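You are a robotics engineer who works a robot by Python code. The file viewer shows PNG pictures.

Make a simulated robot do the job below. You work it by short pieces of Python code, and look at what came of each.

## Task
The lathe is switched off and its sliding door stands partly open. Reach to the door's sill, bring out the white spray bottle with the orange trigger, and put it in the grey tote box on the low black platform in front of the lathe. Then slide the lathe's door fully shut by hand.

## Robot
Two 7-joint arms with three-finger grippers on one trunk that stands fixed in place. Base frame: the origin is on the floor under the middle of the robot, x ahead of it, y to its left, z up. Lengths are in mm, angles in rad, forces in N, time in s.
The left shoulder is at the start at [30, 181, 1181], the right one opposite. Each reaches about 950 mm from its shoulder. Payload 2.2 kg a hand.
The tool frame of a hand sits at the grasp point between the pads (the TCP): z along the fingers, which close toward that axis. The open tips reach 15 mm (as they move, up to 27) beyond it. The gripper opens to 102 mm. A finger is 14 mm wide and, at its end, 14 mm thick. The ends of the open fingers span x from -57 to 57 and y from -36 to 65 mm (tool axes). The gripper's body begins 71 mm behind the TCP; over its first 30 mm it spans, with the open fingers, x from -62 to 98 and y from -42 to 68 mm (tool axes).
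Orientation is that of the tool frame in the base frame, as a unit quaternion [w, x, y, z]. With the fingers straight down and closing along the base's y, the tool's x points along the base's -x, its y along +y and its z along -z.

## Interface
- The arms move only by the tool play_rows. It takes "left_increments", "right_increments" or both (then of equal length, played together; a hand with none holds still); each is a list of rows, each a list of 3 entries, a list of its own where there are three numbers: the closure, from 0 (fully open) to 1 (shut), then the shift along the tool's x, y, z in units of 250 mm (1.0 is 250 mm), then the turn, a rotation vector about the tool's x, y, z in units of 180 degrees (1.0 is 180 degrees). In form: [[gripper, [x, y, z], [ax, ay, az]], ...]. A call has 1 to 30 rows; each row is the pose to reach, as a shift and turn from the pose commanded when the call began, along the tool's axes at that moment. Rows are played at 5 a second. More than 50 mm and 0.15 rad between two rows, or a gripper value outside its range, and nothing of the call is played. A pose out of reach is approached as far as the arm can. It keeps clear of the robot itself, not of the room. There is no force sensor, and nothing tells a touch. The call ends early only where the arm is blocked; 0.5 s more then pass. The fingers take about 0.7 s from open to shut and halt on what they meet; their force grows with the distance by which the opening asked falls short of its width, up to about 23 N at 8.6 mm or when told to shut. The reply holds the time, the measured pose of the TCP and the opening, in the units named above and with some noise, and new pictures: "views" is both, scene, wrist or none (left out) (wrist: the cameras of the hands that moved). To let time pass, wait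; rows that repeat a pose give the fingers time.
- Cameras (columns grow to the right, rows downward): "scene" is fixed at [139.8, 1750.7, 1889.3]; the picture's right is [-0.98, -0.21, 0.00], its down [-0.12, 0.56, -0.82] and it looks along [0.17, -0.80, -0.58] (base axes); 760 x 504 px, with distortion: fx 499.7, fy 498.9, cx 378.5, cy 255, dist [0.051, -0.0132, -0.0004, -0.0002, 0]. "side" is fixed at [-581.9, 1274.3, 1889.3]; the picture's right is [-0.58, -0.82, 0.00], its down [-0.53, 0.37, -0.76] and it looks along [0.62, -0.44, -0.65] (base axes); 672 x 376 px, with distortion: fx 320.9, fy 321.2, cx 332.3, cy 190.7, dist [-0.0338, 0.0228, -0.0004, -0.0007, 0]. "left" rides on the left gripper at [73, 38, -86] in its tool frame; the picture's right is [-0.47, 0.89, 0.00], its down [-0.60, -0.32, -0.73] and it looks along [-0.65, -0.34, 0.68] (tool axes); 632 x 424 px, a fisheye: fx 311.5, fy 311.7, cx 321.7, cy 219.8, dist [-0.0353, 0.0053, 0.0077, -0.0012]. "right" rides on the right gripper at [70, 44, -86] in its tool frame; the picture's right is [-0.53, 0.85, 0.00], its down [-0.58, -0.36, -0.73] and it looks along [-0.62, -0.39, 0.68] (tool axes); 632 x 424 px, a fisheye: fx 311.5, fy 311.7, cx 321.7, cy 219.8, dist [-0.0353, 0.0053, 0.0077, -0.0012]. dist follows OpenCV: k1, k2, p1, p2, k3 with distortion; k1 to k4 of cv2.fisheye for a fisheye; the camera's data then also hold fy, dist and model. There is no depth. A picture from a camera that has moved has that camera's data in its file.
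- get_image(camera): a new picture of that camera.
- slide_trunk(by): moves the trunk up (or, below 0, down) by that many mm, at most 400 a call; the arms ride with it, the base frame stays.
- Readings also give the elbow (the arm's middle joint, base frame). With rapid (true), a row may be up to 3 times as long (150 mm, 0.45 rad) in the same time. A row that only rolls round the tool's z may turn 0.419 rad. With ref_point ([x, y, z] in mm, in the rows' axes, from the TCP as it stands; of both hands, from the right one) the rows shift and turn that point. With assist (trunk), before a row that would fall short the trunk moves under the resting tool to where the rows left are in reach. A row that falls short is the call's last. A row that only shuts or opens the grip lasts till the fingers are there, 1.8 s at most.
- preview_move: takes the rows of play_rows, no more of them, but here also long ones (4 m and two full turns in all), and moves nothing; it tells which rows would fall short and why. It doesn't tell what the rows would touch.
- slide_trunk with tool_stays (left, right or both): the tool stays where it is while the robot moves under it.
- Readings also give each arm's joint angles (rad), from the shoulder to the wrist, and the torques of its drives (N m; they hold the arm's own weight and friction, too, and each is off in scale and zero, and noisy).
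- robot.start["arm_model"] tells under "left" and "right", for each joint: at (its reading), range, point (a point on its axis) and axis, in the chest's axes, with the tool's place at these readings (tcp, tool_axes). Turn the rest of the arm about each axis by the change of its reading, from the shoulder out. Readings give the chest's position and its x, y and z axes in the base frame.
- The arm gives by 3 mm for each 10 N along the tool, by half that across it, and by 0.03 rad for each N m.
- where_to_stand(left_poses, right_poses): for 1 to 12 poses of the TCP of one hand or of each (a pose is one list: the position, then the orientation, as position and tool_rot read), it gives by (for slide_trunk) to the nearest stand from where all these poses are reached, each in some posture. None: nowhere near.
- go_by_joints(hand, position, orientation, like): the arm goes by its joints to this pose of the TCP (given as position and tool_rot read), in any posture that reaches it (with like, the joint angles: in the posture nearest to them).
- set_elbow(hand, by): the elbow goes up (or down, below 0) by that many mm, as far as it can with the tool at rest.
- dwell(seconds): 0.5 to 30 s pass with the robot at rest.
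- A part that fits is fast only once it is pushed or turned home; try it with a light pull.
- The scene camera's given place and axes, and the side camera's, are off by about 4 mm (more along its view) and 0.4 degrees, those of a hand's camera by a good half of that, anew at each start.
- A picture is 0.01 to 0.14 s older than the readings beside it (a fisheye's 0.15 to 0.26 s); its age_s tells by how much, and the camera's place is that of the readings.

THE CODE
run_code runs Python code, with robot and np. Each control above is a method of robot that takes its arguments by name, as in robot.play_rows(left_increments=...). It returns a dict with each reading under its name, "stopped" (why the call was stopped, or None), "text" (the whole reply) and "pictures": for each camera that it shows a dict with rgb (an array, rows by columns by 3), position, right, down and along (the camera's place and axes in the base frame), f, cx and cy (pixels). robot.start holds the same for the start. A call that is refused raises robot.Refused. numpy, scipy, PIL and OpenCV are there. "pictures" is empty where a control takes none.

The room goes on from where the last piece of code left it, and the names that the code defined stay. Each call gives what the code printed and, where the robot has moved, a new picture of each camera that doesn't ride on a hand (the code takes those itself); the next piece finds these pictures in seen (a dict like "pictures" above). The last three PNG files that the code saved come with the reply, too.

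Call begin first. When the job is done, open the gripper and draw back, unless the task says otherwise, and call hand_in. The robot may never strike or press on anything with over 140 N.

Request:
begin()

```text
The code runs in /workdir/runs/start0.
time: 0.0
left_position: [351.7, 396.3, 1385.1]
left_tool_rot: [-0.001, 0.001, 1.0, 0.0]
left_grip_width: 99.9
left_joint angles: [0.157, -0.115, -0.017, 1.501, -0.349, 1.707, -0.218]
left_joint torques: [-1.94, -12.19, -8.05, -9.88, 0.01, 0.07, -0.04]
left_elbow: [21.3, 310.5, 1535.4]
right_position: [494.0, 7.9, 1447.8]
right_tool_rot: [0.0, 0.001, 1.0, 0.0]
right_grip_width: 100.0
right_joint angles: [-0.644, 0.756, -0.267, 0.84, -0.307, 2.009, 0.541]
right_joint torques: [-6.99, -16.0, -11.99, -6.77, 0.04, -0.03, -0.17]
right_elbow: [231.5, -136.1, 1501.0]
trunk travel left (down, up): [-265.0, 275.0]
chest position: [3.2, 1.9, 1179.2]
chest axes: [[1.0, -0.0002, -0.0024], [0.0002, 1.0, -0.0013], [0.0024, 0.0013, 1.0]]
at 0 s; pictures: scene, side
```

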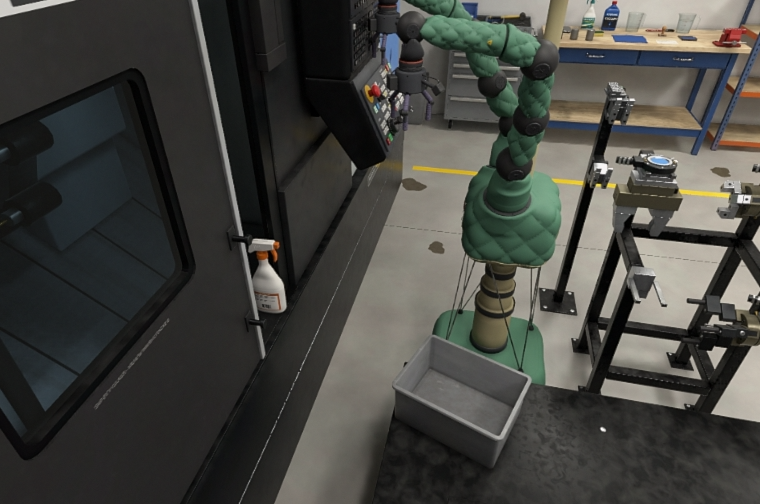

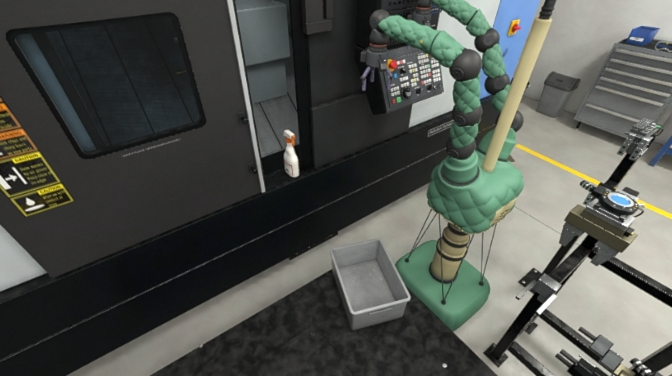

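```python
import json, cv2
from PIL import Image
s=robot.start
print({k:(v if k!='pictures' else list(v.keys())) for k,v in s.items() if k!='text'})
for k,p in s['pictures'].items():
    print(k,{kk:vv for kk,vv in p.items() if kk!='rgb'})
def save(rgb,name,scale=2,crop=None):
    im=Image.fromarray(np.asarray(rgb).astype(np.uint8))
    if crop: im=im.crop(crop)
    im=im.resize((int(im.width*scale),int(im.height*scale)),Image.LANCZOS)
    im.save(name)
save(s['pictures']['scene']['rgb'],'scene.png',2)
save(s['pictures']['side']['rgb'],'side.png',2.4)
r=robot.get_image(camera='left')
print({k:v for k,v in r.items() if k!='pictures'})
L0=r['pictures']['left']
print({kk:vv for kk,vv in L0.items() if kk!='rgb'})
save(L0['rgb'],'left.png',2)
```

```text
{'stopped': None, 'time': 0.0, 'left_position': [351.7, 396.3, 1385.1], 'left_tool_rot': [-0.001, 0.001, 1.0, 0.0], 'left_grip_width': 99.9, 'left_joint angles': [0.157, -0.115, -0.017, 1.501, -0.349, 1.707, -0.218], 'left_joint torques': [-1.94, -12.19, -8.05, -9.88, 0.01, 0.07, -0.04], 'left_elbow': [21.3, 310.5, 1535.4], 'right_position': [494.0, 7.9, 1447.8], 'right_tool_rot': [0.0, 0.001, 1.0, 0.0], 'right_grip_width': 100.0, 'right_joint angles': [-0.644, 0.756, -0.267, 0.84, -0.307, 2.009, 0.541], 'right_joint torques': [-6.99, -16.0, -11.99, -6.77, 0.04, -0.03, -0.17], 'right_elbow': [231.5, -136.1, 1501.0], 'trunk travel left (down, up)': [-265.0, 275.0], 'chest position': [3.2, 1.9, 1179.2], 'chest axes': [[1.0, -0.0002, -0.0024], [0.0002, 1.0, -0.0013], [0.0024, 0.0013, 1.0]], 'pictures': ['scene', 'right', 'left', 'side'], 'arm_model': {'left': {'at': [0.15795, -0.11554, -0.0178, 1.50081, -0.34889, 1.70693, -0.21799], 'range': [[-2.25147, 2.25147], [-1.46608, 2.05949], [-0.45379, 1.65806], [0.03491, 2.56563], [-2.86234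, 2.86234], [-2.00713, 2.00713], [-3.00197, 3.00197]], 'point': [[27.6, 122.4, -155.8], [27.2, 179.7, 1.6], [5.5, 240.0, 177.5], [17.7, 307.0, 356.0], [116.9, 342.2, 406.8], [344.1, 392.5, 439.6], [344.4, 392.6, 369.6]], 'axis': [[-0.0022, 0.3416, 0.9398], [-0.1564, 0.9281, -0.3378], [-0.1564, 0.9281, -0.3378], [-0.1564, 0.9281, -0.3378], [-0.9669, -0.2138, -0.1396], [-0.216, 0.9764, 0.0008], [-0.0037, -0.0016, 1.0]], 'slides': [False, False, False, False, False, False, False], 'tcp': [345.0, 392.8, 211.1], 'tool_axes': [[-1.0, 0.0002, -0.0037], [0.0002, 1.0, 0.0016], [0.0037, 0.0016, -1.0]]}, 'right': {'at': [-0.64472, 0.7559, -0.26756, 0.84003, -0.30788, 2.00818, 0.5407], 'range': [[-2.25147, 2.25147], [-1.46608, 2.05949], [-0.45379, 1.65806], [0.03491, 2.56563], [-2.86234, 2.86234], [-2.00713, 2.00713], [-3.00197, 3.00197]], 'point': [[27.6, -125.2, -156.1], [27.2, -182.8, 1.2], [129.5, -157.2, 155.9], [226.1, -139.5, 319.7], [304.4, -105.9, 399.8], [486.5, 3.4, 500.4], [486.8, 3.6, 430.4]], 'axis': [[0.0022, 0.3442, -0.9389], [-0.6017, 0.7504, 0.2736], [-0.6017, 0.7504, 0.2736], [-0.6017, 0.7504, 0.2736], [0.7749, 0.4651, 0.4281], [-0.5146, 0.8574, -0.0003], [0.0044, 0.0024, -1.0]], 'slides': [False, False, False, False, False, False, False], 'tcp': [487.5, 3.9, 271.9], 'tool_axes': [[-1.0, 0.0002, -0.0044], [0.0002, 1.0, 0.0023], [0.0044, 0.0024, -1.0]]}}}
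scene {'position': array([ 139.8, 1750.7, 1889.3]), 'right': array([-0.9782, -0.2075,  0.    ]), 'down': array([-0.1195,  0.5633, -0.8176]), 'along': array([ 0.1696, -0.7998, -0.5758]), 'f': 499.7, 'cx': 378.5, 'cy': 255.0, 'fy': 498.9, 'dist': array([ 0.051 , -0.0132, -0.0004, -0.0002,  0.    ]), 'model': 'radial', 'age_s': 0.09}
right {'position': array([ 424.2,   50.7, 1532.4]), 'right': array([ 0.5343,  0.8453, -0.001 ]), 'down': array([ 0.5766, -0.3636,  0.7317]), 'along': array([ 0.6181, -0.3916, -0.6817]), 'f': 311.5, 'cx': 321.7, 'cy': 219.8, 'fy': 311.7, 'dist': array([-0.0353,  0.0053,  0.0077, -0.0012]), 'model': 'fisheye', 'age_s': 0.194}
left {'position': array([ 280.4,  434.6, 1470.9]), 'right': array([ 0.4653,  0.8852, -0.002 ]), 'down': array([ 0.6047, -0.3162,  0.7309]), 'along': array([ 0.6465, -0.3413, -0.6823]), 'f': 311.5, 'cx': 321.7, 'cy': 219.8, 'fy': 311.7, 'dist': array([-0.0353,  0.0053,  0.0077, -0.0012]), 'model': 'fisheye', 'age_s': 0.186}
side {'position': array([-581.9, 1274.3, 1889.3]), 'right': array([-0.5787, -0.8155,  0.    ]), 'down': array([-0.5261,  0.3733, -0.7642]), 'along': array([ 0.6232, -0.4422, -0.645 ]), 'f': 320.9, 'cx': 332.3, 'cy': 190.7, 'fy': 321.2, 'dist': array([-0.0338,  0.0228, -0.0004, -0.0007,  0.    ]), 'model': 'radial', 'age_s': 0.089}
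{'stopped': None, 'text': 'taken', 'taken': ''}
{'position': array([ 280.4,  434.6, 1470.9]), 'right': array([ 0.4653,  0.8852, -0.002 ]), 'down': array([ 0.6047, -0.3162,  0.7309]), 'along': array([ 0.6465, -0.3413, -0.6823]), 'f': 311.5, 'cx': 321.7, 'cy': 219.8, 'fy': 311.7, 'dist': array([-0.0353,  0.0053,  0.0077, -0.0012]), 'model': 'fisheye', 'age_s': 0.186}
at 0 s; pictures: scene.png, side.png, left.png
```

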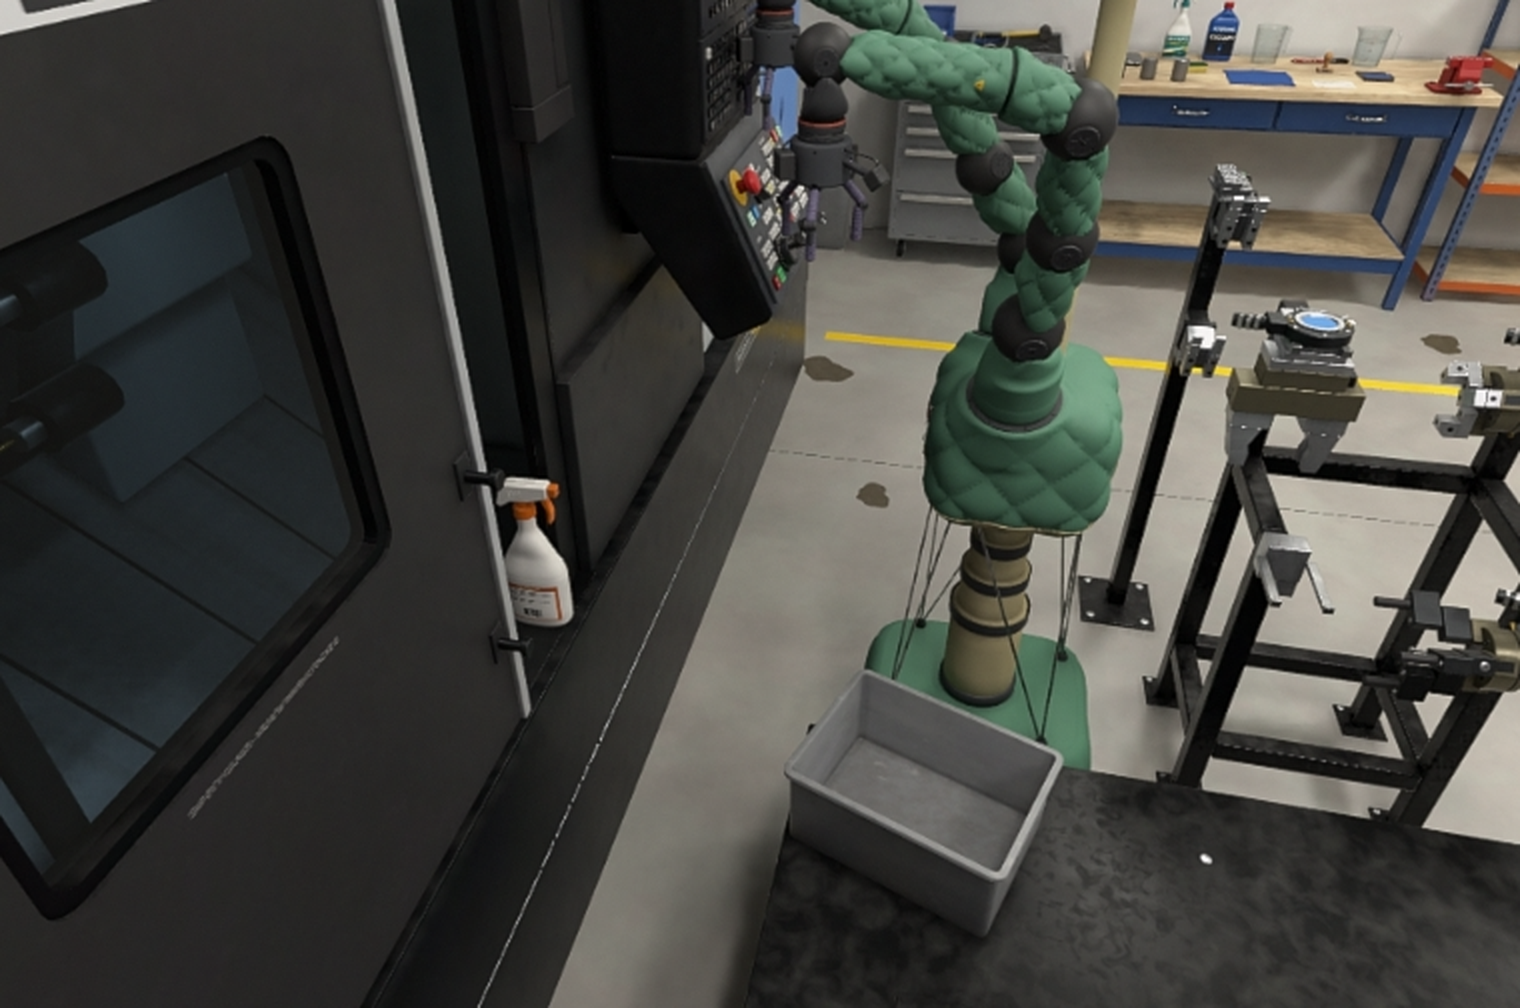

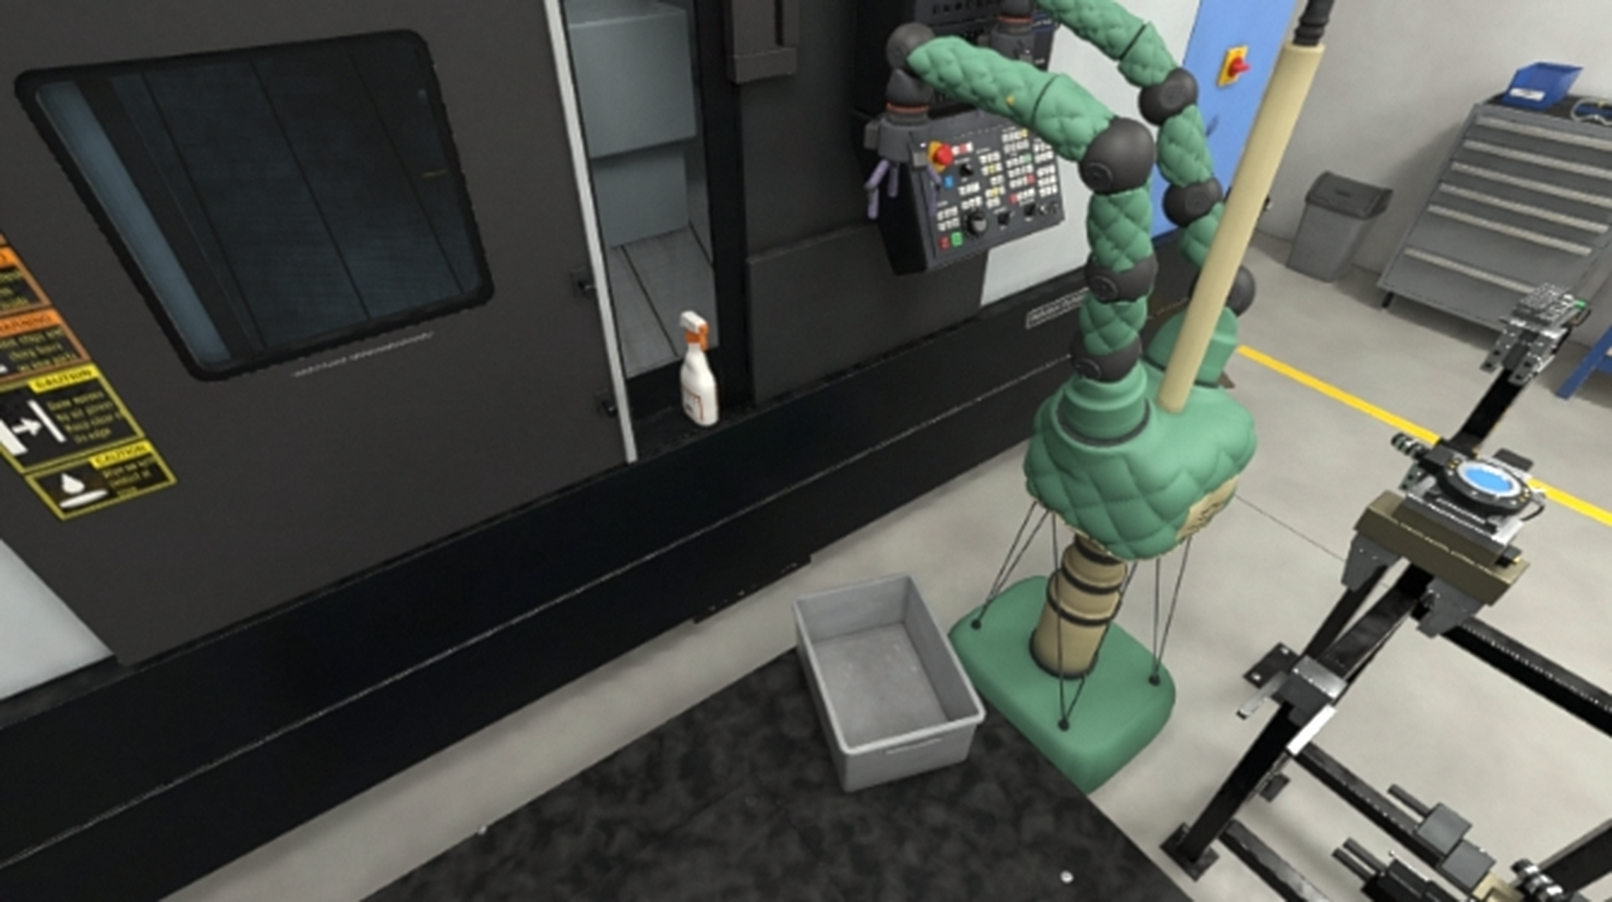

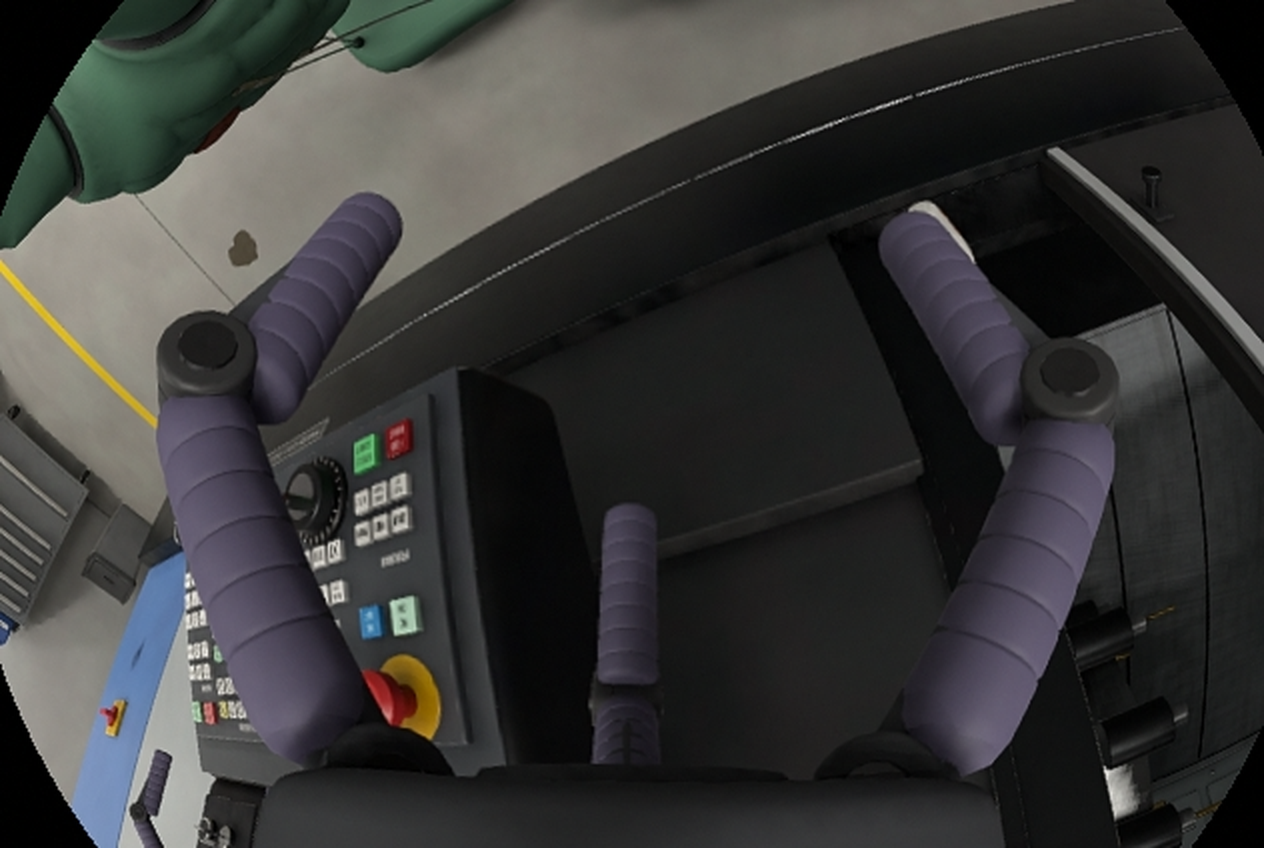

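```python
from scipy.spatial.transform import Rotation as Rot
np.set_printoptions(precision=3,suppress=True)
def K(p): return np.array([[p['f'],0,p['cx']],[0,p.get('fy',p['f']),p['cy']],[0,0,1.]])
def Rc(p): return np.array([p['right'],p['down'],p['along']],float)
def ray(p,uv):
    pt=np.array([[uv]],float)
    if p.get('model')=='fisheye':
        x=(uv[0]-p['cx'])/p['f']; y=(uv[1]-p['cy'])/p['fy']
        td=np.hypot(x,y); k=p['dist']; t=td
        for i in range(30):
            f=t*(1+k[0]*t**2+k[1]*t**4+k[2]*t**6+k[3]*t**8)-td
            df=1+3*k[0]*t**2+5*k[1]*t**4+7*k[2]*t**6+9*k[3]*t**8
            t-=f/df
        d=np.array([np.sin(t)*x/max(td,1e-9),np.sin(t)*y/max(td,1e-9),np.cos(t)])
    else:
        n=cv2.undistortPoints(pt,K(p),np.array(p['dist'],float))[0,0]
        d=np.array([n[0],n[1],1.])
    d=Rc(p).T@d
    return np.array(p['position'],float),d/np.linalg.norm(d)
def proj(p,X):
    c=Rc(p)@(np.array(X,float)-np.array(p['position']))
    if p.get('model')=='fisheye':
        r=np.hypot(c[0],c[1]); t=np.arctan2(r,c[2]); k=p['dist']
        td=t*(1+k[0]*t**2+k[1]*t**4+k[2]*t**6+k[3]*t**8)
        return np.array([p['cx']+p['f']*td*c[0]/max(r,1e-9),p['cy']+p['fy']*td*c[1]/max(r,1e-9)])
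    uv,_=cv2.projectPoints(c.reshape(1,3),np.zeros(3),np.zeros(3),K(p),np.array(p['dist'],float))
    return uv[0,0]
def tri(*obs):
    A=np.zeros((3,3));b=np.zeros(3);rs=[]
    for p,uv in obs:
        o,d=ray(p,uv);M=np.eye(3)-np.outer(d,d);A+=M;b+=M@o;rs.append((o,M))
    X=np.linalg.solve(A,b)
    return X,[round(float(np.linalg.norm(M@(X-o))),1) for o,M in rs]
def onplane(p,uv,axis,val):
    o,d=ray(p,uv);t=(val-o[axis])/d[axis];return o+t*d
from PIL import ImageDraw
def zoom(p,name,box,scale=6,gamma=1.0,step=10,marks=()):
    rgb=np.asarray(p['rgb']).astype(float)
    rgb=(255*(rgb/255)**gamma).astype(np.uint8)
    im=Image.fromarray(rgb).crop(box)
    im=im.resize((int(im.width*scale),int(im.height*scale)),Image.BICUBIC)
    d=ImageDraw.Draw(im)
    for u in range((box[0]//step+1)*step,box[2],step):
        x=(u-box[0]+.5)*scale; d.line([x,0,x,8],fill=(255,255,0)); d.text((x-8,9),str(u),fill=(255,255,0))
    for v in range((box[1]//step+1)*step,box[3],step):
        y=(v-box[1]+.5)*scale; d.line([0,y,8,y],fill=(255,255,0)); d.text((10,y-5),str(v),fill=(255,255,0))
    for m in marks:
        u,v=proj(p,m); x=(u-box[0]+.5)*scale;y=(v-box[1]+.5)*scale
        d.line([x-5,y,x+5,y],fill=(255,0,255));d.line([x,y-5,x,y+5],fill=(255,0,255))
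    im.save(name)
SC0=s['pictures']['scene'];SD0=s['pictures']['side'];R0=s['pictures']['right']
zoom(SC0,'a.png',(200,200,340,380),6,0.6)
zoom(SD0,'b.png',(220,90,340,210),8,0.6)
save(R0['rgb'],'right.png',2)
```

```text
at 0 s; pictures: a.png, b.png, right.png
```

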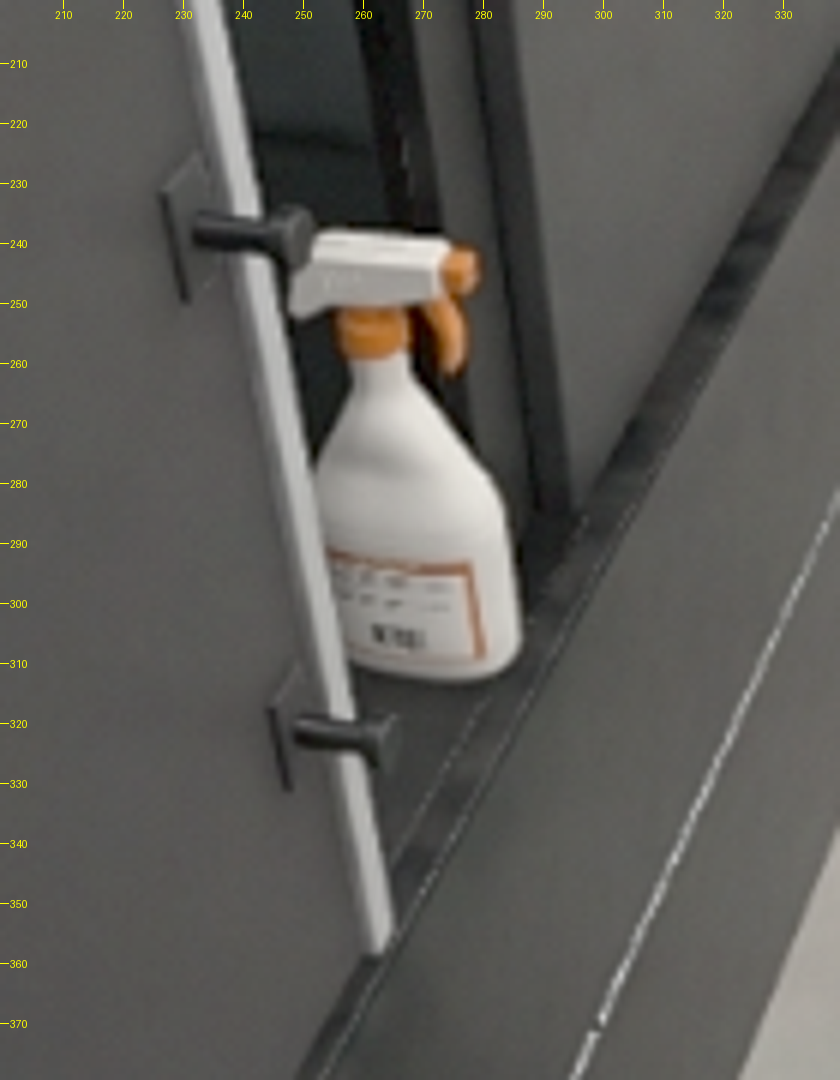

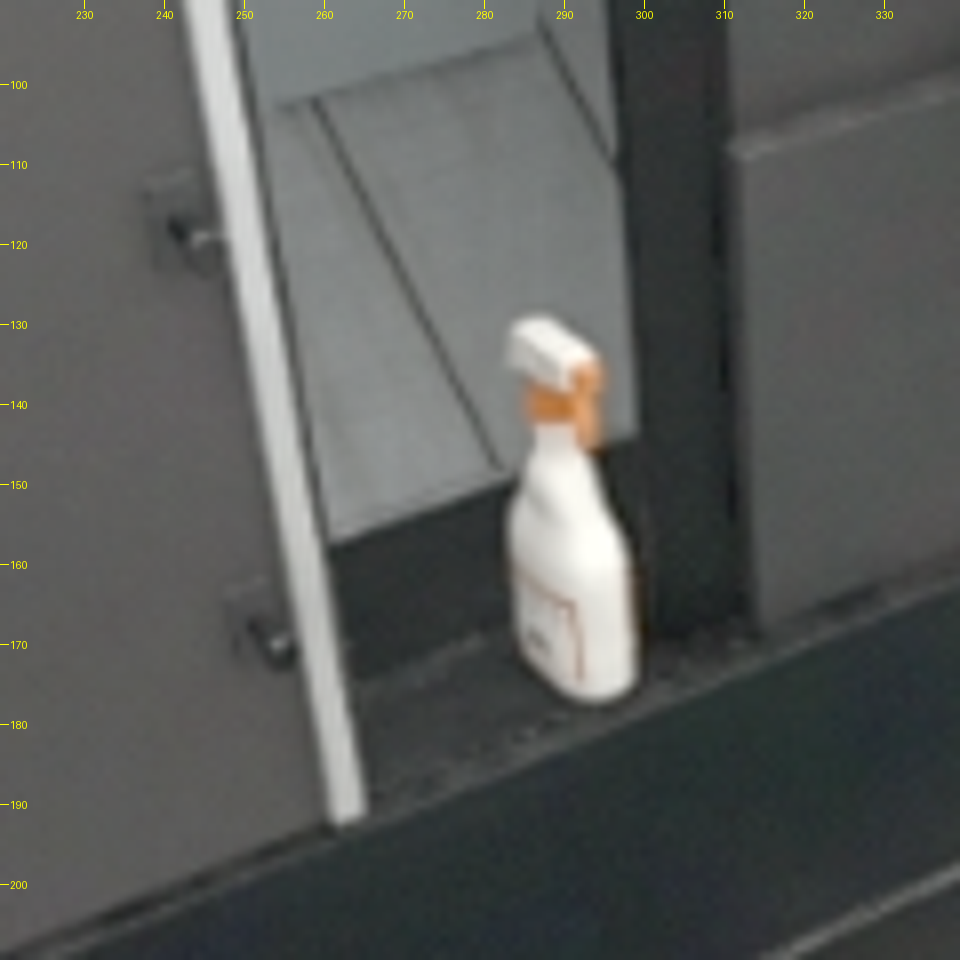

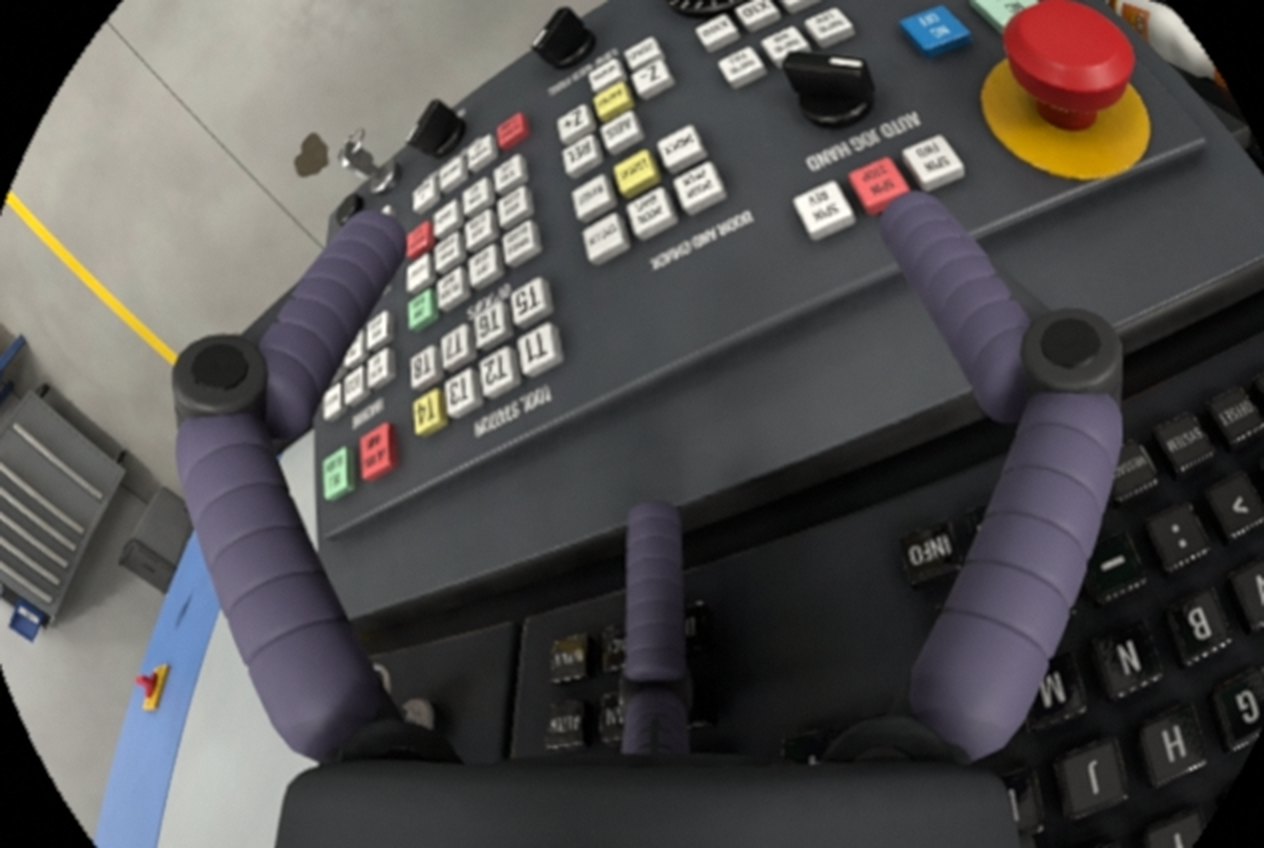

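```python
def T(name,a,b): 
    X,e=tri((SC0,a),(SD0,b)); print(name,X.round(0),e); return X
T('door strip bottom',(262.5,358),(263,192))
T('upper knob end',(249,238.5),(245.5,119.5))
T('upper knob base',(232,237.5),(242,117.5))
T('lower knob end',(263,323),(254.5,170.5))
T('lower knob base',(249,321),(252,168))
T('nozzle',(278,244.5),(293.5,136.5))
T('trigger tip',(275,262),(293,145.5))
T('collar',(261.5,255),(288.5,140))
T('neck',(263,262),(289,144))
T('barcode',(266,305.5),(287,169.5))
T('label corner top',(278,294),(291,165))
T('label corner bot',(280,309),(292,174.5))
T('panel corner top',(280,191),(312,108.5))
T('panel corner bot',(295,284),(314.5,169))
print('tote')
T('tote A',(865/2,673/2),(908/2.4,575/2.4))
T('tote B',(787/2,769/2),(795/2.4,600/2.4))
T('tote C',(997/2,882/2),(845/2.4,755/2.4))
T('tote D',(1062/2,757/2),(984/2.4,715/2.4))
T('tote C bottom',(985/2,935/2),(848/2.4,792/2.4))
T('tote A inner bottom',(860/2,738/2),(902/2.4,622/2.4))
T('estop',(752/2,182/2),(942/2.4,156/2.4))
print(tri((L0,(385/2,698/2)),(R0,(1070/2,45/2))))
zoom(SC0,'a.png',(380,320,550,480),6,0.8)
zoom(SD0,'b.png',(310,220,430,345),8,0.8)
zoom(SC0,'c.png',(280,0,460,180),6,0.55)
```

```text
door strip bottom [679. 825. 799.] [5.4, 5.4]
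upper knob end [ 635.  861. 1247.] [2.8, 2.8]
upper knob base [ 679.  859. 1240.] [5.1, 5.1]
lower knob end [637. 863. 981.] [4.4, 4.4]
lower knob base [679. 858. 971.] [7.2, 7.2]
nozzle [ 682.  616. 1060.] [4.8, 4.8]
trigger tip [701. 614. 995.] [2.8, 2.8]
collar [ 740.  616. 1013.] [5.9, 5.9]
neck [739. 617. 988.] [5.1, 5.1]
barcode [738. 644. 835.] [6.6, 6.6]
label corner top [694. 639. 888.] [5.1, 5.1]
label corner bot [695. 638. 824.] [6.0, 6.0]
panel corner top [ 717.  479. 1162.] [5.8, 5.8]
panel corner bot [700. 488. 801.] [11.4, 11.4]
tote
tote A [220. 397. 568.] [5.3, 5.3]
tote B [322. 638. 552.] [7.0, 7.0]
tote C [-28. 770. 538.] [5.3, 5.3]
tote D [-129.  510.  556.] [1.9, 1.9]
tote C bottom [-29. 755. 377.] [4.9, 4.9]
tote A inner bottom [220. 395. 393.] [3.3, 3.3]
estop [ 480.  179. 1389.] [6.7, 6.7]
(array([ 499.75 ,  151.278, 1367.035]), [1.5, 1.5])
at 0 s; pictures: a.png, b.png, c.png
```

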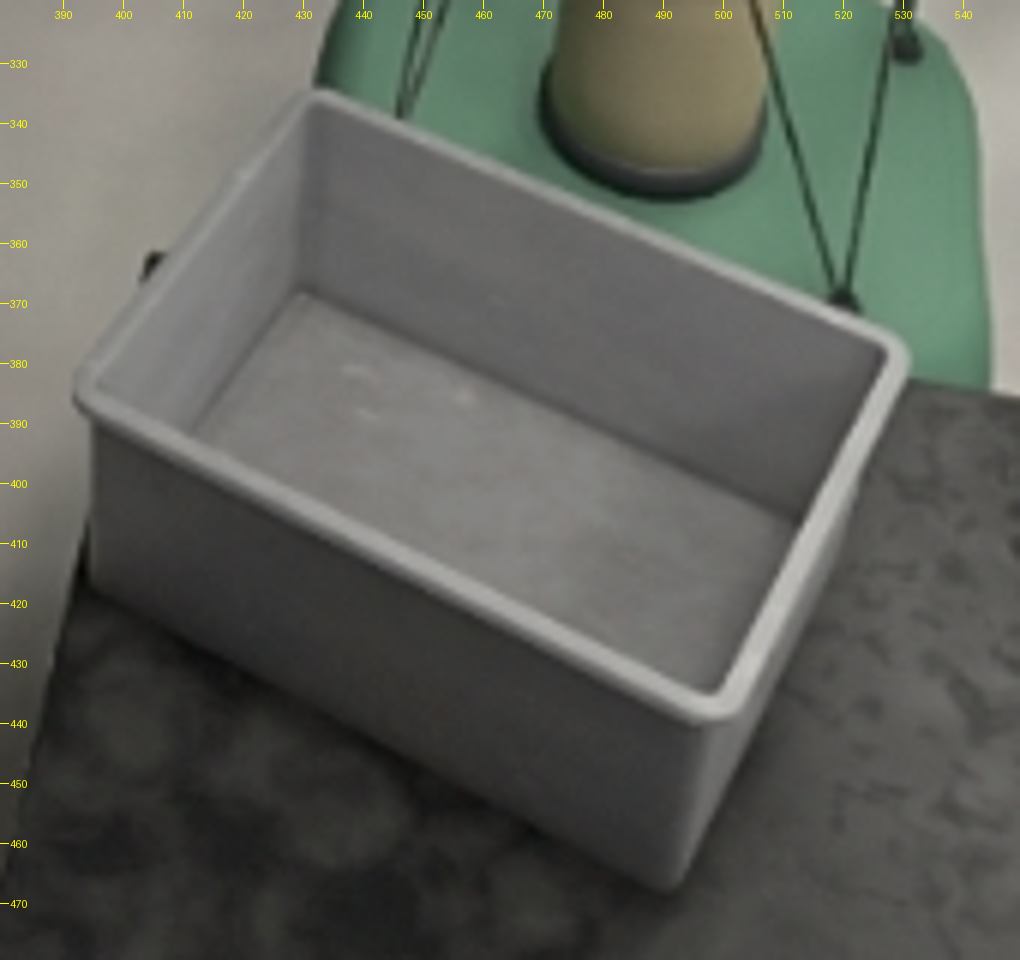

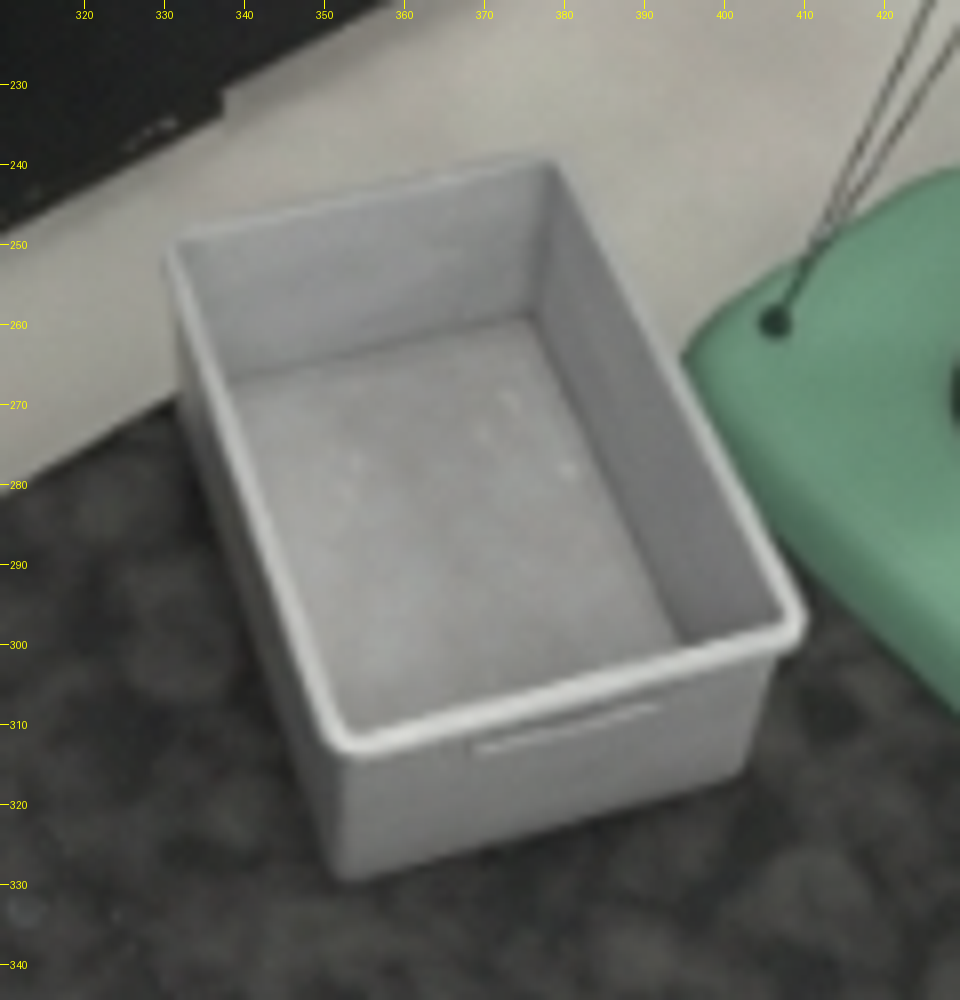

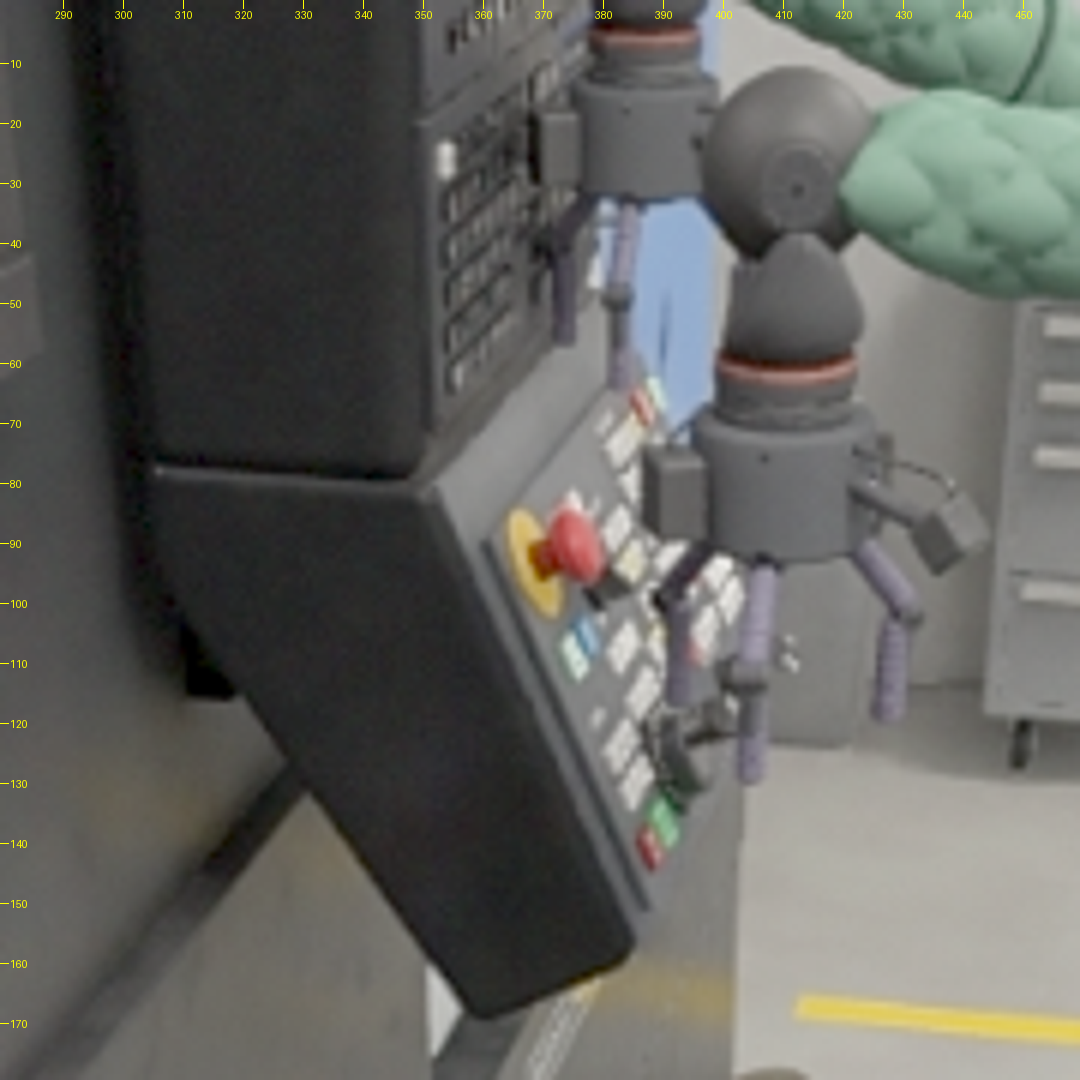

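```python
T('panel lower front corner',(385,157),(925/2.4,270/2.4))
T('panel lower back corner',(360,169),(897/2.4,273/2.4))
def q2R(q): return Rot.from_quat([q[1],q[2],q[3],q[0]]).as_matrix()
def R2q(R):
    q=Rot.from_matrix(R).as_quat(); return [float(q[3]),float(q[0]),float(q[1]),float(q[2])]
ST=dict(s)
GR={'left':0.0,'right':0.0}
def upd(r):
    for k,v in r.items():
        if k not in('pictures','text'): ST[k]=v
    return r
def pose(h): return np.array(ST[h+'_position'],float),q2R(ST[h+'_tool_rot'])
def show(h='left'):
    print(h,'t',ST.get('time'),'pos',ST[h+'_position'],'rot',ST[h+'_tool_rot'],'w',ST[h+'_grip_width'],'\n  q',ST[h+'_joint angles'],'\n  tau',ST[h+'_joint torques'],'elbow',ST[h+'_elbow'],'chest',ST['chest position'],'stopped',ST['stopped'])
def mkrows(h,wps,step=30,astep=0.1,g=None,ease=True):
    p0,Rm=pose(h); rows=[]; pa,Ra=p0,Rm
    g=GR[h] if g is None else g
    for pb,Rb in wps:
        pb=np.array(pb,float); Rb=Ra if Rb is None else Rb
        rv=Rot.from_matrix(Ra.T@Rb).as_rotvec()
        n=max(1,int(np.ceil(max(np.linalg.norm(pb-pa)/step,np.linalg.norm(rv)/astep))))
        for i in range(1,n+1):
            t=i/n
            p=pa+(pb-pa)*t; R=Ra@Rot.from_rotvec(rv*t).as_matrix()
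            rows.append([float(g),[float(x) for x in Rm.T@(p-p0)/250],[float(x) for x in Rot.from_matrix(Rm.T@R).as_rotvec()/np.pi]])
        pa,Ra=pb,Rb
    return rows
def preview(h,wps,**k):
    rows=mkrows(h,wps,**k)
    r=robot.preview_move(**{h+'_increments':rows}); print(len(rows),'rows:',r['text']); return r
def move(h,wps,views='none',quiet=False,**k):
    rows=mkrows(h,wps,**k)
    assert len(rows)<=30,len(rows)
    kw={h+'_increments':rows}
    if views!='none': kw['views']=views
    r=upd(robot.play_rows(**kw))
    if not quiet: show(h)
    return r
def Rz(a): return Rot.from_euler('z',a,degrees=True).as_matrix()
def Ry(a): return Rot.from_euler('y',a,degrees=True).as_matrix()
def Rx(a): return Rot.from_euler('x',a,degrees=True).as_matrix()
DOWN=np.diag([-1.,1,-1])
def P(p,R): return [float(x) for x in p]+R2q(R)
for nm,pp in [('top grasp',P([740,617,1040],DOWN)),('top grasp180',P([740,617,1040],Rz(180)@DOWN)),('tote top',P([96,579,630],DOWN)),('tote top -20',P([96,579,630],Rz(-20)@DOWN)),('tote top 70',P([96,579,630],Rz(70)@DOWN)),
   ('side grasp',P([740,617,900],Ry(-90)@DOWN)),('knob',P([640,870,1245],Rz(30)@Ry(-90)@DOWN)),('knob low',P([640,870,980],Rz(30)@Ry(-90)@DOWN)),('knob low down',P([640,870,980],DOWN))]:
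    print(nm,robot.where_to_stand(left_poses=[pp])['text'])
preview('right',[([400,0,1470],None),([260,-230,1450],None)])
preview('left',[([450,600,1300],Rz(27)@DOWN)])
```

```text
panel lower front corner [ 437.  233. 1188.] [10.4, 10.4]
panel lower back corner [ 527.  226. 1137.] [5.7, 5.7]
top grasp by: None
top grasp180 by: None
tote top by: 0.0
tote top -20 by: 0.0
tote top 70 by: 0.0
side grasp by: -200.0
knob by: None
knob low by: None
knob low down by: None
13 rows: every row is in reach
9 rows: every row is in reach
at 0 s; pictures: scene, side
```

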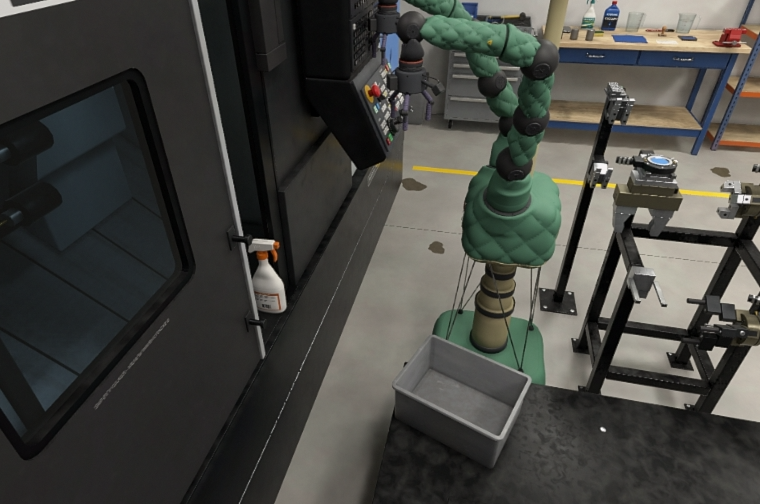

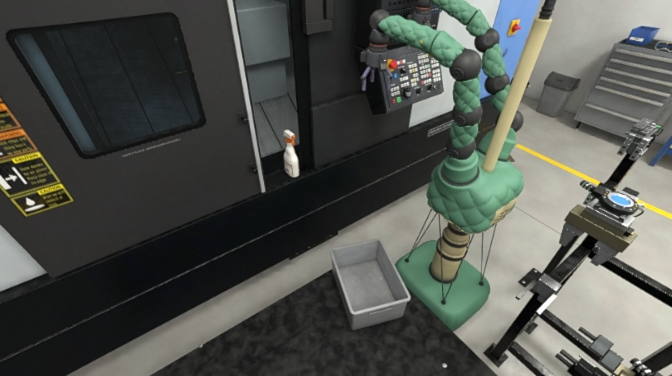

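```python
move('right',[([400,0,1475],None),([250,-230,1450],None)])
r=move('left',[([350,520,1350],Rz(15)@DOWN),([450,620,1230],Rz(27)@DOWN)])
def snap(h='left'):
    return robot.get_image(camera=h)['pictures'][h]
L1=snap(); save(L1['rgb'],'left.png',2)
```

```text
right t 4.3 pos [247.7, -233.0, 1449.8] rot [-0.001, 0.001, 1.0, 0.0] w 100.0 
  q [-0.517, -0.187, -0.244, 1.77, -0.328, 1.962, 0.415] 
  tau [-2.57, 1.44, -5.11, -6.8, 0.02, 0.03, -0.18] elbow [-37.9, -343.3, 1512.3] chest [0.7, -0.0, 1179.7] stopped None
left t 8.1 pos [450.5, 619.8, 1232.5] rot [0.001, -0.233, 0.972, 0.001] w 99.9 
  q [0.644, 0.421, -0.01, 1.018, -0.278, 1.497, -0.187] 
  tau [-4.78, -30.93, -12.96, -10.83, 0.0, 0.15, -0.1] elbow [178.2, 398.5, 1450.0] chest [2.2, 0.7, 1179.3] stopped None
at 8 s; pictures: scene, side, left.png
```

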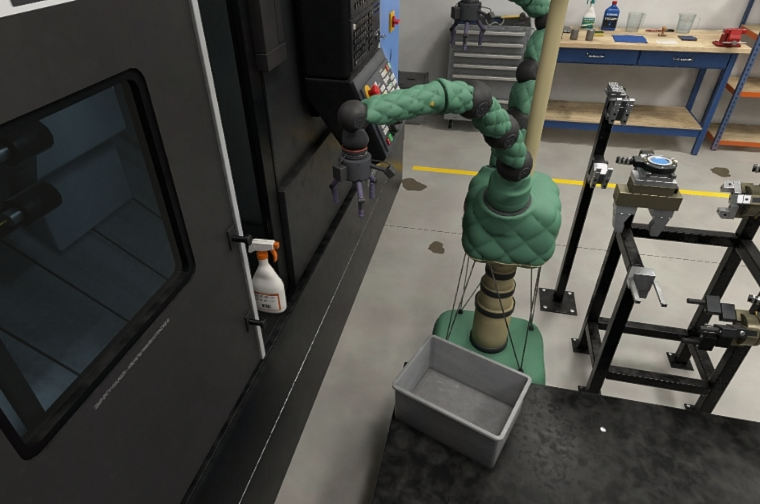

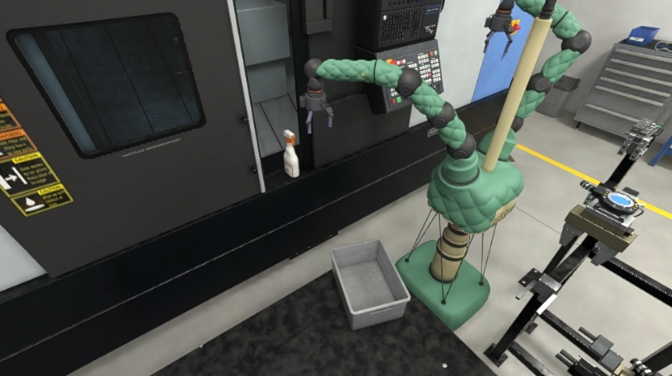

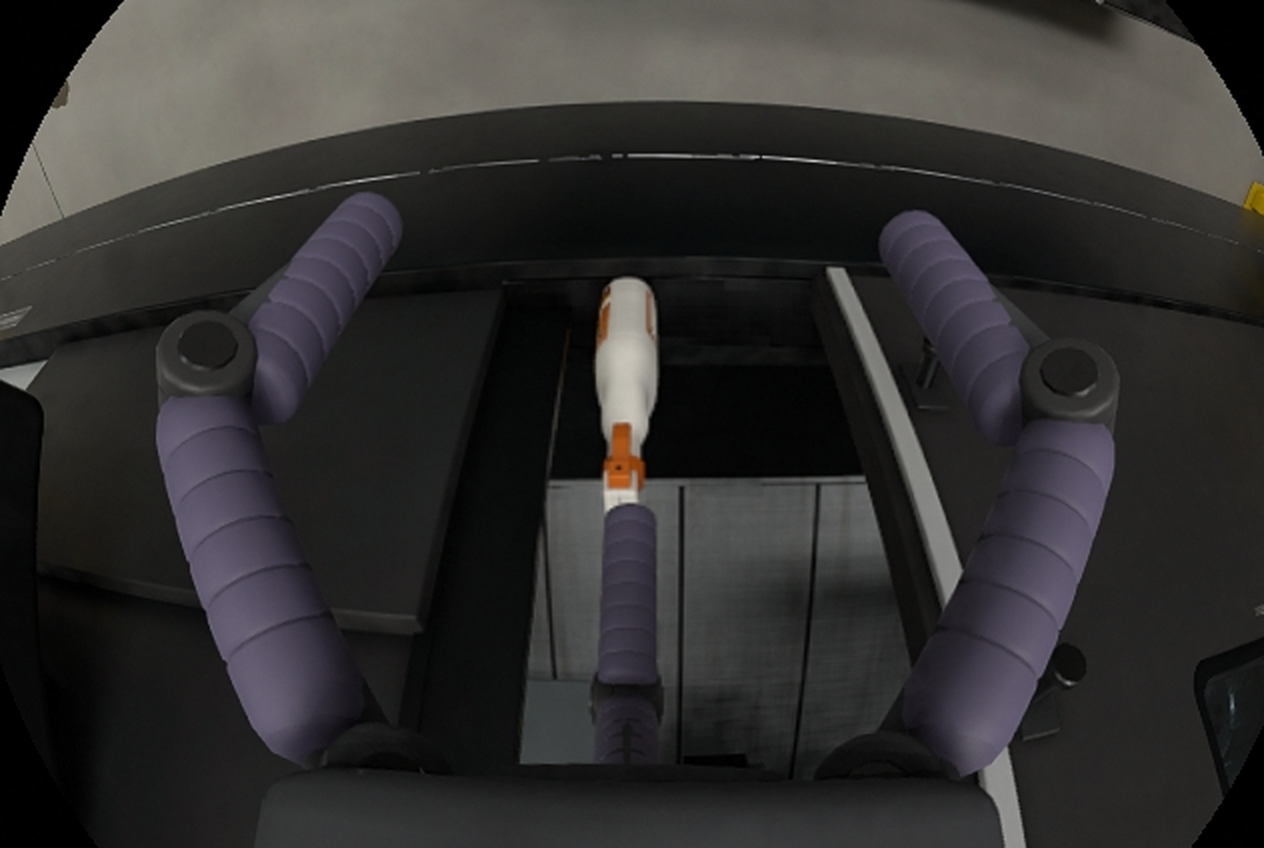

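```python
from scipy.optimize import least_squares
AM=s['arm_model']
def fk(h,q,chest=None,pts=False):
    m=AM[h]; Rm=np.eye(3); t=np.zeros(3); out=[]
    for i in range(7):
        a=np.array(m['axis'][i]);a=a/np.linalg.norm(a);p=np.array(m['point'][i])
        out.append(Rm@p+t)
        Ri=Rot.from_rotvec(a*(q[i]-m['at'][i])).as_matrix()
        t=Rm@(p-Ri@p)+t; Rm=Rm@Ri
    c=np.array(ST['chest position'] if chest is None else chest,float)
    tcp=Rm@np.array(m['tcp'])+t+c; Rt=Rm@np.array(m['tool_axes']).T
    if pts: return tcp,Rt,[o+c for o in out]
    return tcp,Rt
print(fk('left',ST['left_joint angles']),pose('left'))
def ik(h,p,R,q0=None,chest=None,margin=0.05):
    rg=np.array(AM[h]['range']); lo=rg[:,0]+margin; hi=rg[:,1]-margin
    q0=np.clip(np.array(ST[h+'_joint angles'] if q0 is None else q0,float),lo+1e-4,hi-1e-4)
    def f(q):
        a,b=fk(h,q,chest)
        return np.r_[a-np.array(p),200*Rot.from_matrix(R.T@b).as_rotvec(),0.3*(q-q0)]
    r=least_squares(f,q0,bounds=(lo,hi))
    return r.x,np.linalg.norm(r.fun[:3]),np.linalg.norm(r.fun[3:6])/200
def tool(yaw,pitch,roll=0):
    # pitch: degrees below horizontal; roll 0: tool y = left (base +y at yaw 0), tool x = down
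    return Rz(yaw)@Ry(-(90-pitch))@DOWN@Rz(roll)
print(tool(0,0))
for dz in (0,-130,-250):
  for pit in (0,15,30,45):
    q,e,ea=ik('left',[745,606,890],tool(0,pit),chest=[2,1,1179+dz]); print('grasp',dz,pit,q,round(e,1),round(ea,3))
for dz in (0,-130,-250):
  for pit in (0,15,30,45):
    q,e,ea=ik('left',[190,540,480],tool(-19,pit),chest=[2,1,1179+dz]); print('tote',dz,pit,q,round(e,1),round(ea,3))
zoom(L1,'a.png',(240,120,440,280),6,0.6)
```

```text
(array([ 448.064,  617.327, 1235.094]), array([[-0.893, -0.45 ,  0.005],
       [-0.45 ,  0.893,  0.003],
       [-0.006,  0.   , -1.   ]])) (array([ 450.5,  619.8, 1232.5]), array([[-0.891, -0.453,  0.001],
       [-0.453,  0.891,  0.002],
       [-0.002,  0.001, -1.   ]]))
[[-0.  0.  1.]
 [ 0.  1.  0.]
 [-1.  0. -0.]]
grasp 0 0 [ 0.799  1.455  0.009  0.61  -1.134 -0.911  0.569] 0.0 0.0
grasp 0 15 [ 0.77   1.288  0.009  0.797 -1.307 -0.681  0.68 ] 0.0 0.0
grasp 0 30 [ 0.727  1.108  0.605  0.085  0.997  0.561 -1.588] 0.0 0.0
grasp 0 45 [ 0.676  1.194  0.192  0.417  0.479  0.58  -1.121] 0.0 0.0
grasp -130 0 [ 0.752  1.034  0.141  0.92  -1.081 -0.884  0.521] 0.0 0.0
grasp -130 15 [ 0.721  0.768  0.908  0.085  1.41   0.616 -1.911] 0.0 0.0
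grasp -130 30 [ 0.677  0.757  0.79   0.139  0.822  0.591 -1.369] 0.0 0.0
grasp -130 45 [ 0.625  0.947  0.155  0.622  0.375  0.632 -0.983] 0.0 0.0
grasp -250 0 [ 0.705  0.602  1.004  0.085  1.707  0.712 -2.101] 0.0 0.0
grasp -250 15 [ 0.672  0.545  0.967  0.085  1.172  0.614 -1.615] 0.0 0.0
grasp -250 30 [ 0.627  0.608  0.515  0.52   0.728  0.586 -1.25 ] 0.0 0.0
grasp -250 45 [ 0.575  0.899  0.008  0.612  0.251  0.812 -0.815] 0.0 0.0
tote 0 0 [ 1.666  2.009  0.089  0.31   1.214  1.489 -2.796] 46.3 0.264
tote 0 15 [ 1.647  2.009  0.051  0.31   1.124  1.379 -2.764] 23.2 0.131
tote 0 30 [ 1.617  2.009  0.011  0.31   1.017  1.267 -2.697] 0.5 0.003
tote 0 45 [ 1.559  1.519  0.715  0.171  0.951  0.959 -2.685] 0.0 0.0
tote -130 0 [ 1.665  1.906  0.1    0.334  1.201  1.775 -2.732] 0.0 0.0
tote -130 15 [ 1.655  1.425  0.551  0.514  1.114  1.462 -2.872] 0.0 0.0
tote -130 30 [ 1.62   1.104  0.863  0.563  1.078  1.172 -2.881] 0.0 0.0
tote -130 45 [ 1.557  0.83   1.185  0.488  1.013  0.903 -2.787] 0.0 0.0
tote -250 0 [ 1.671  1.159  0.648  0.76   1.161  1.692 -2.946] 0.0 0.0
tote -250 15 [ 1.661  0.888  0.843  0.846  1.119  1.427 -2.952] 0.0 0.0
tote -250 30 [ 1.624  0.618  1.059  0.877  1.085  1.163 -2.905] 0.0 0.0
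tote -250 45 [ 1.556  0.348  1.311  0.834  1.007  0.908 -2.774] 0.0 0.0
at 8 s; pictures: a.png
```

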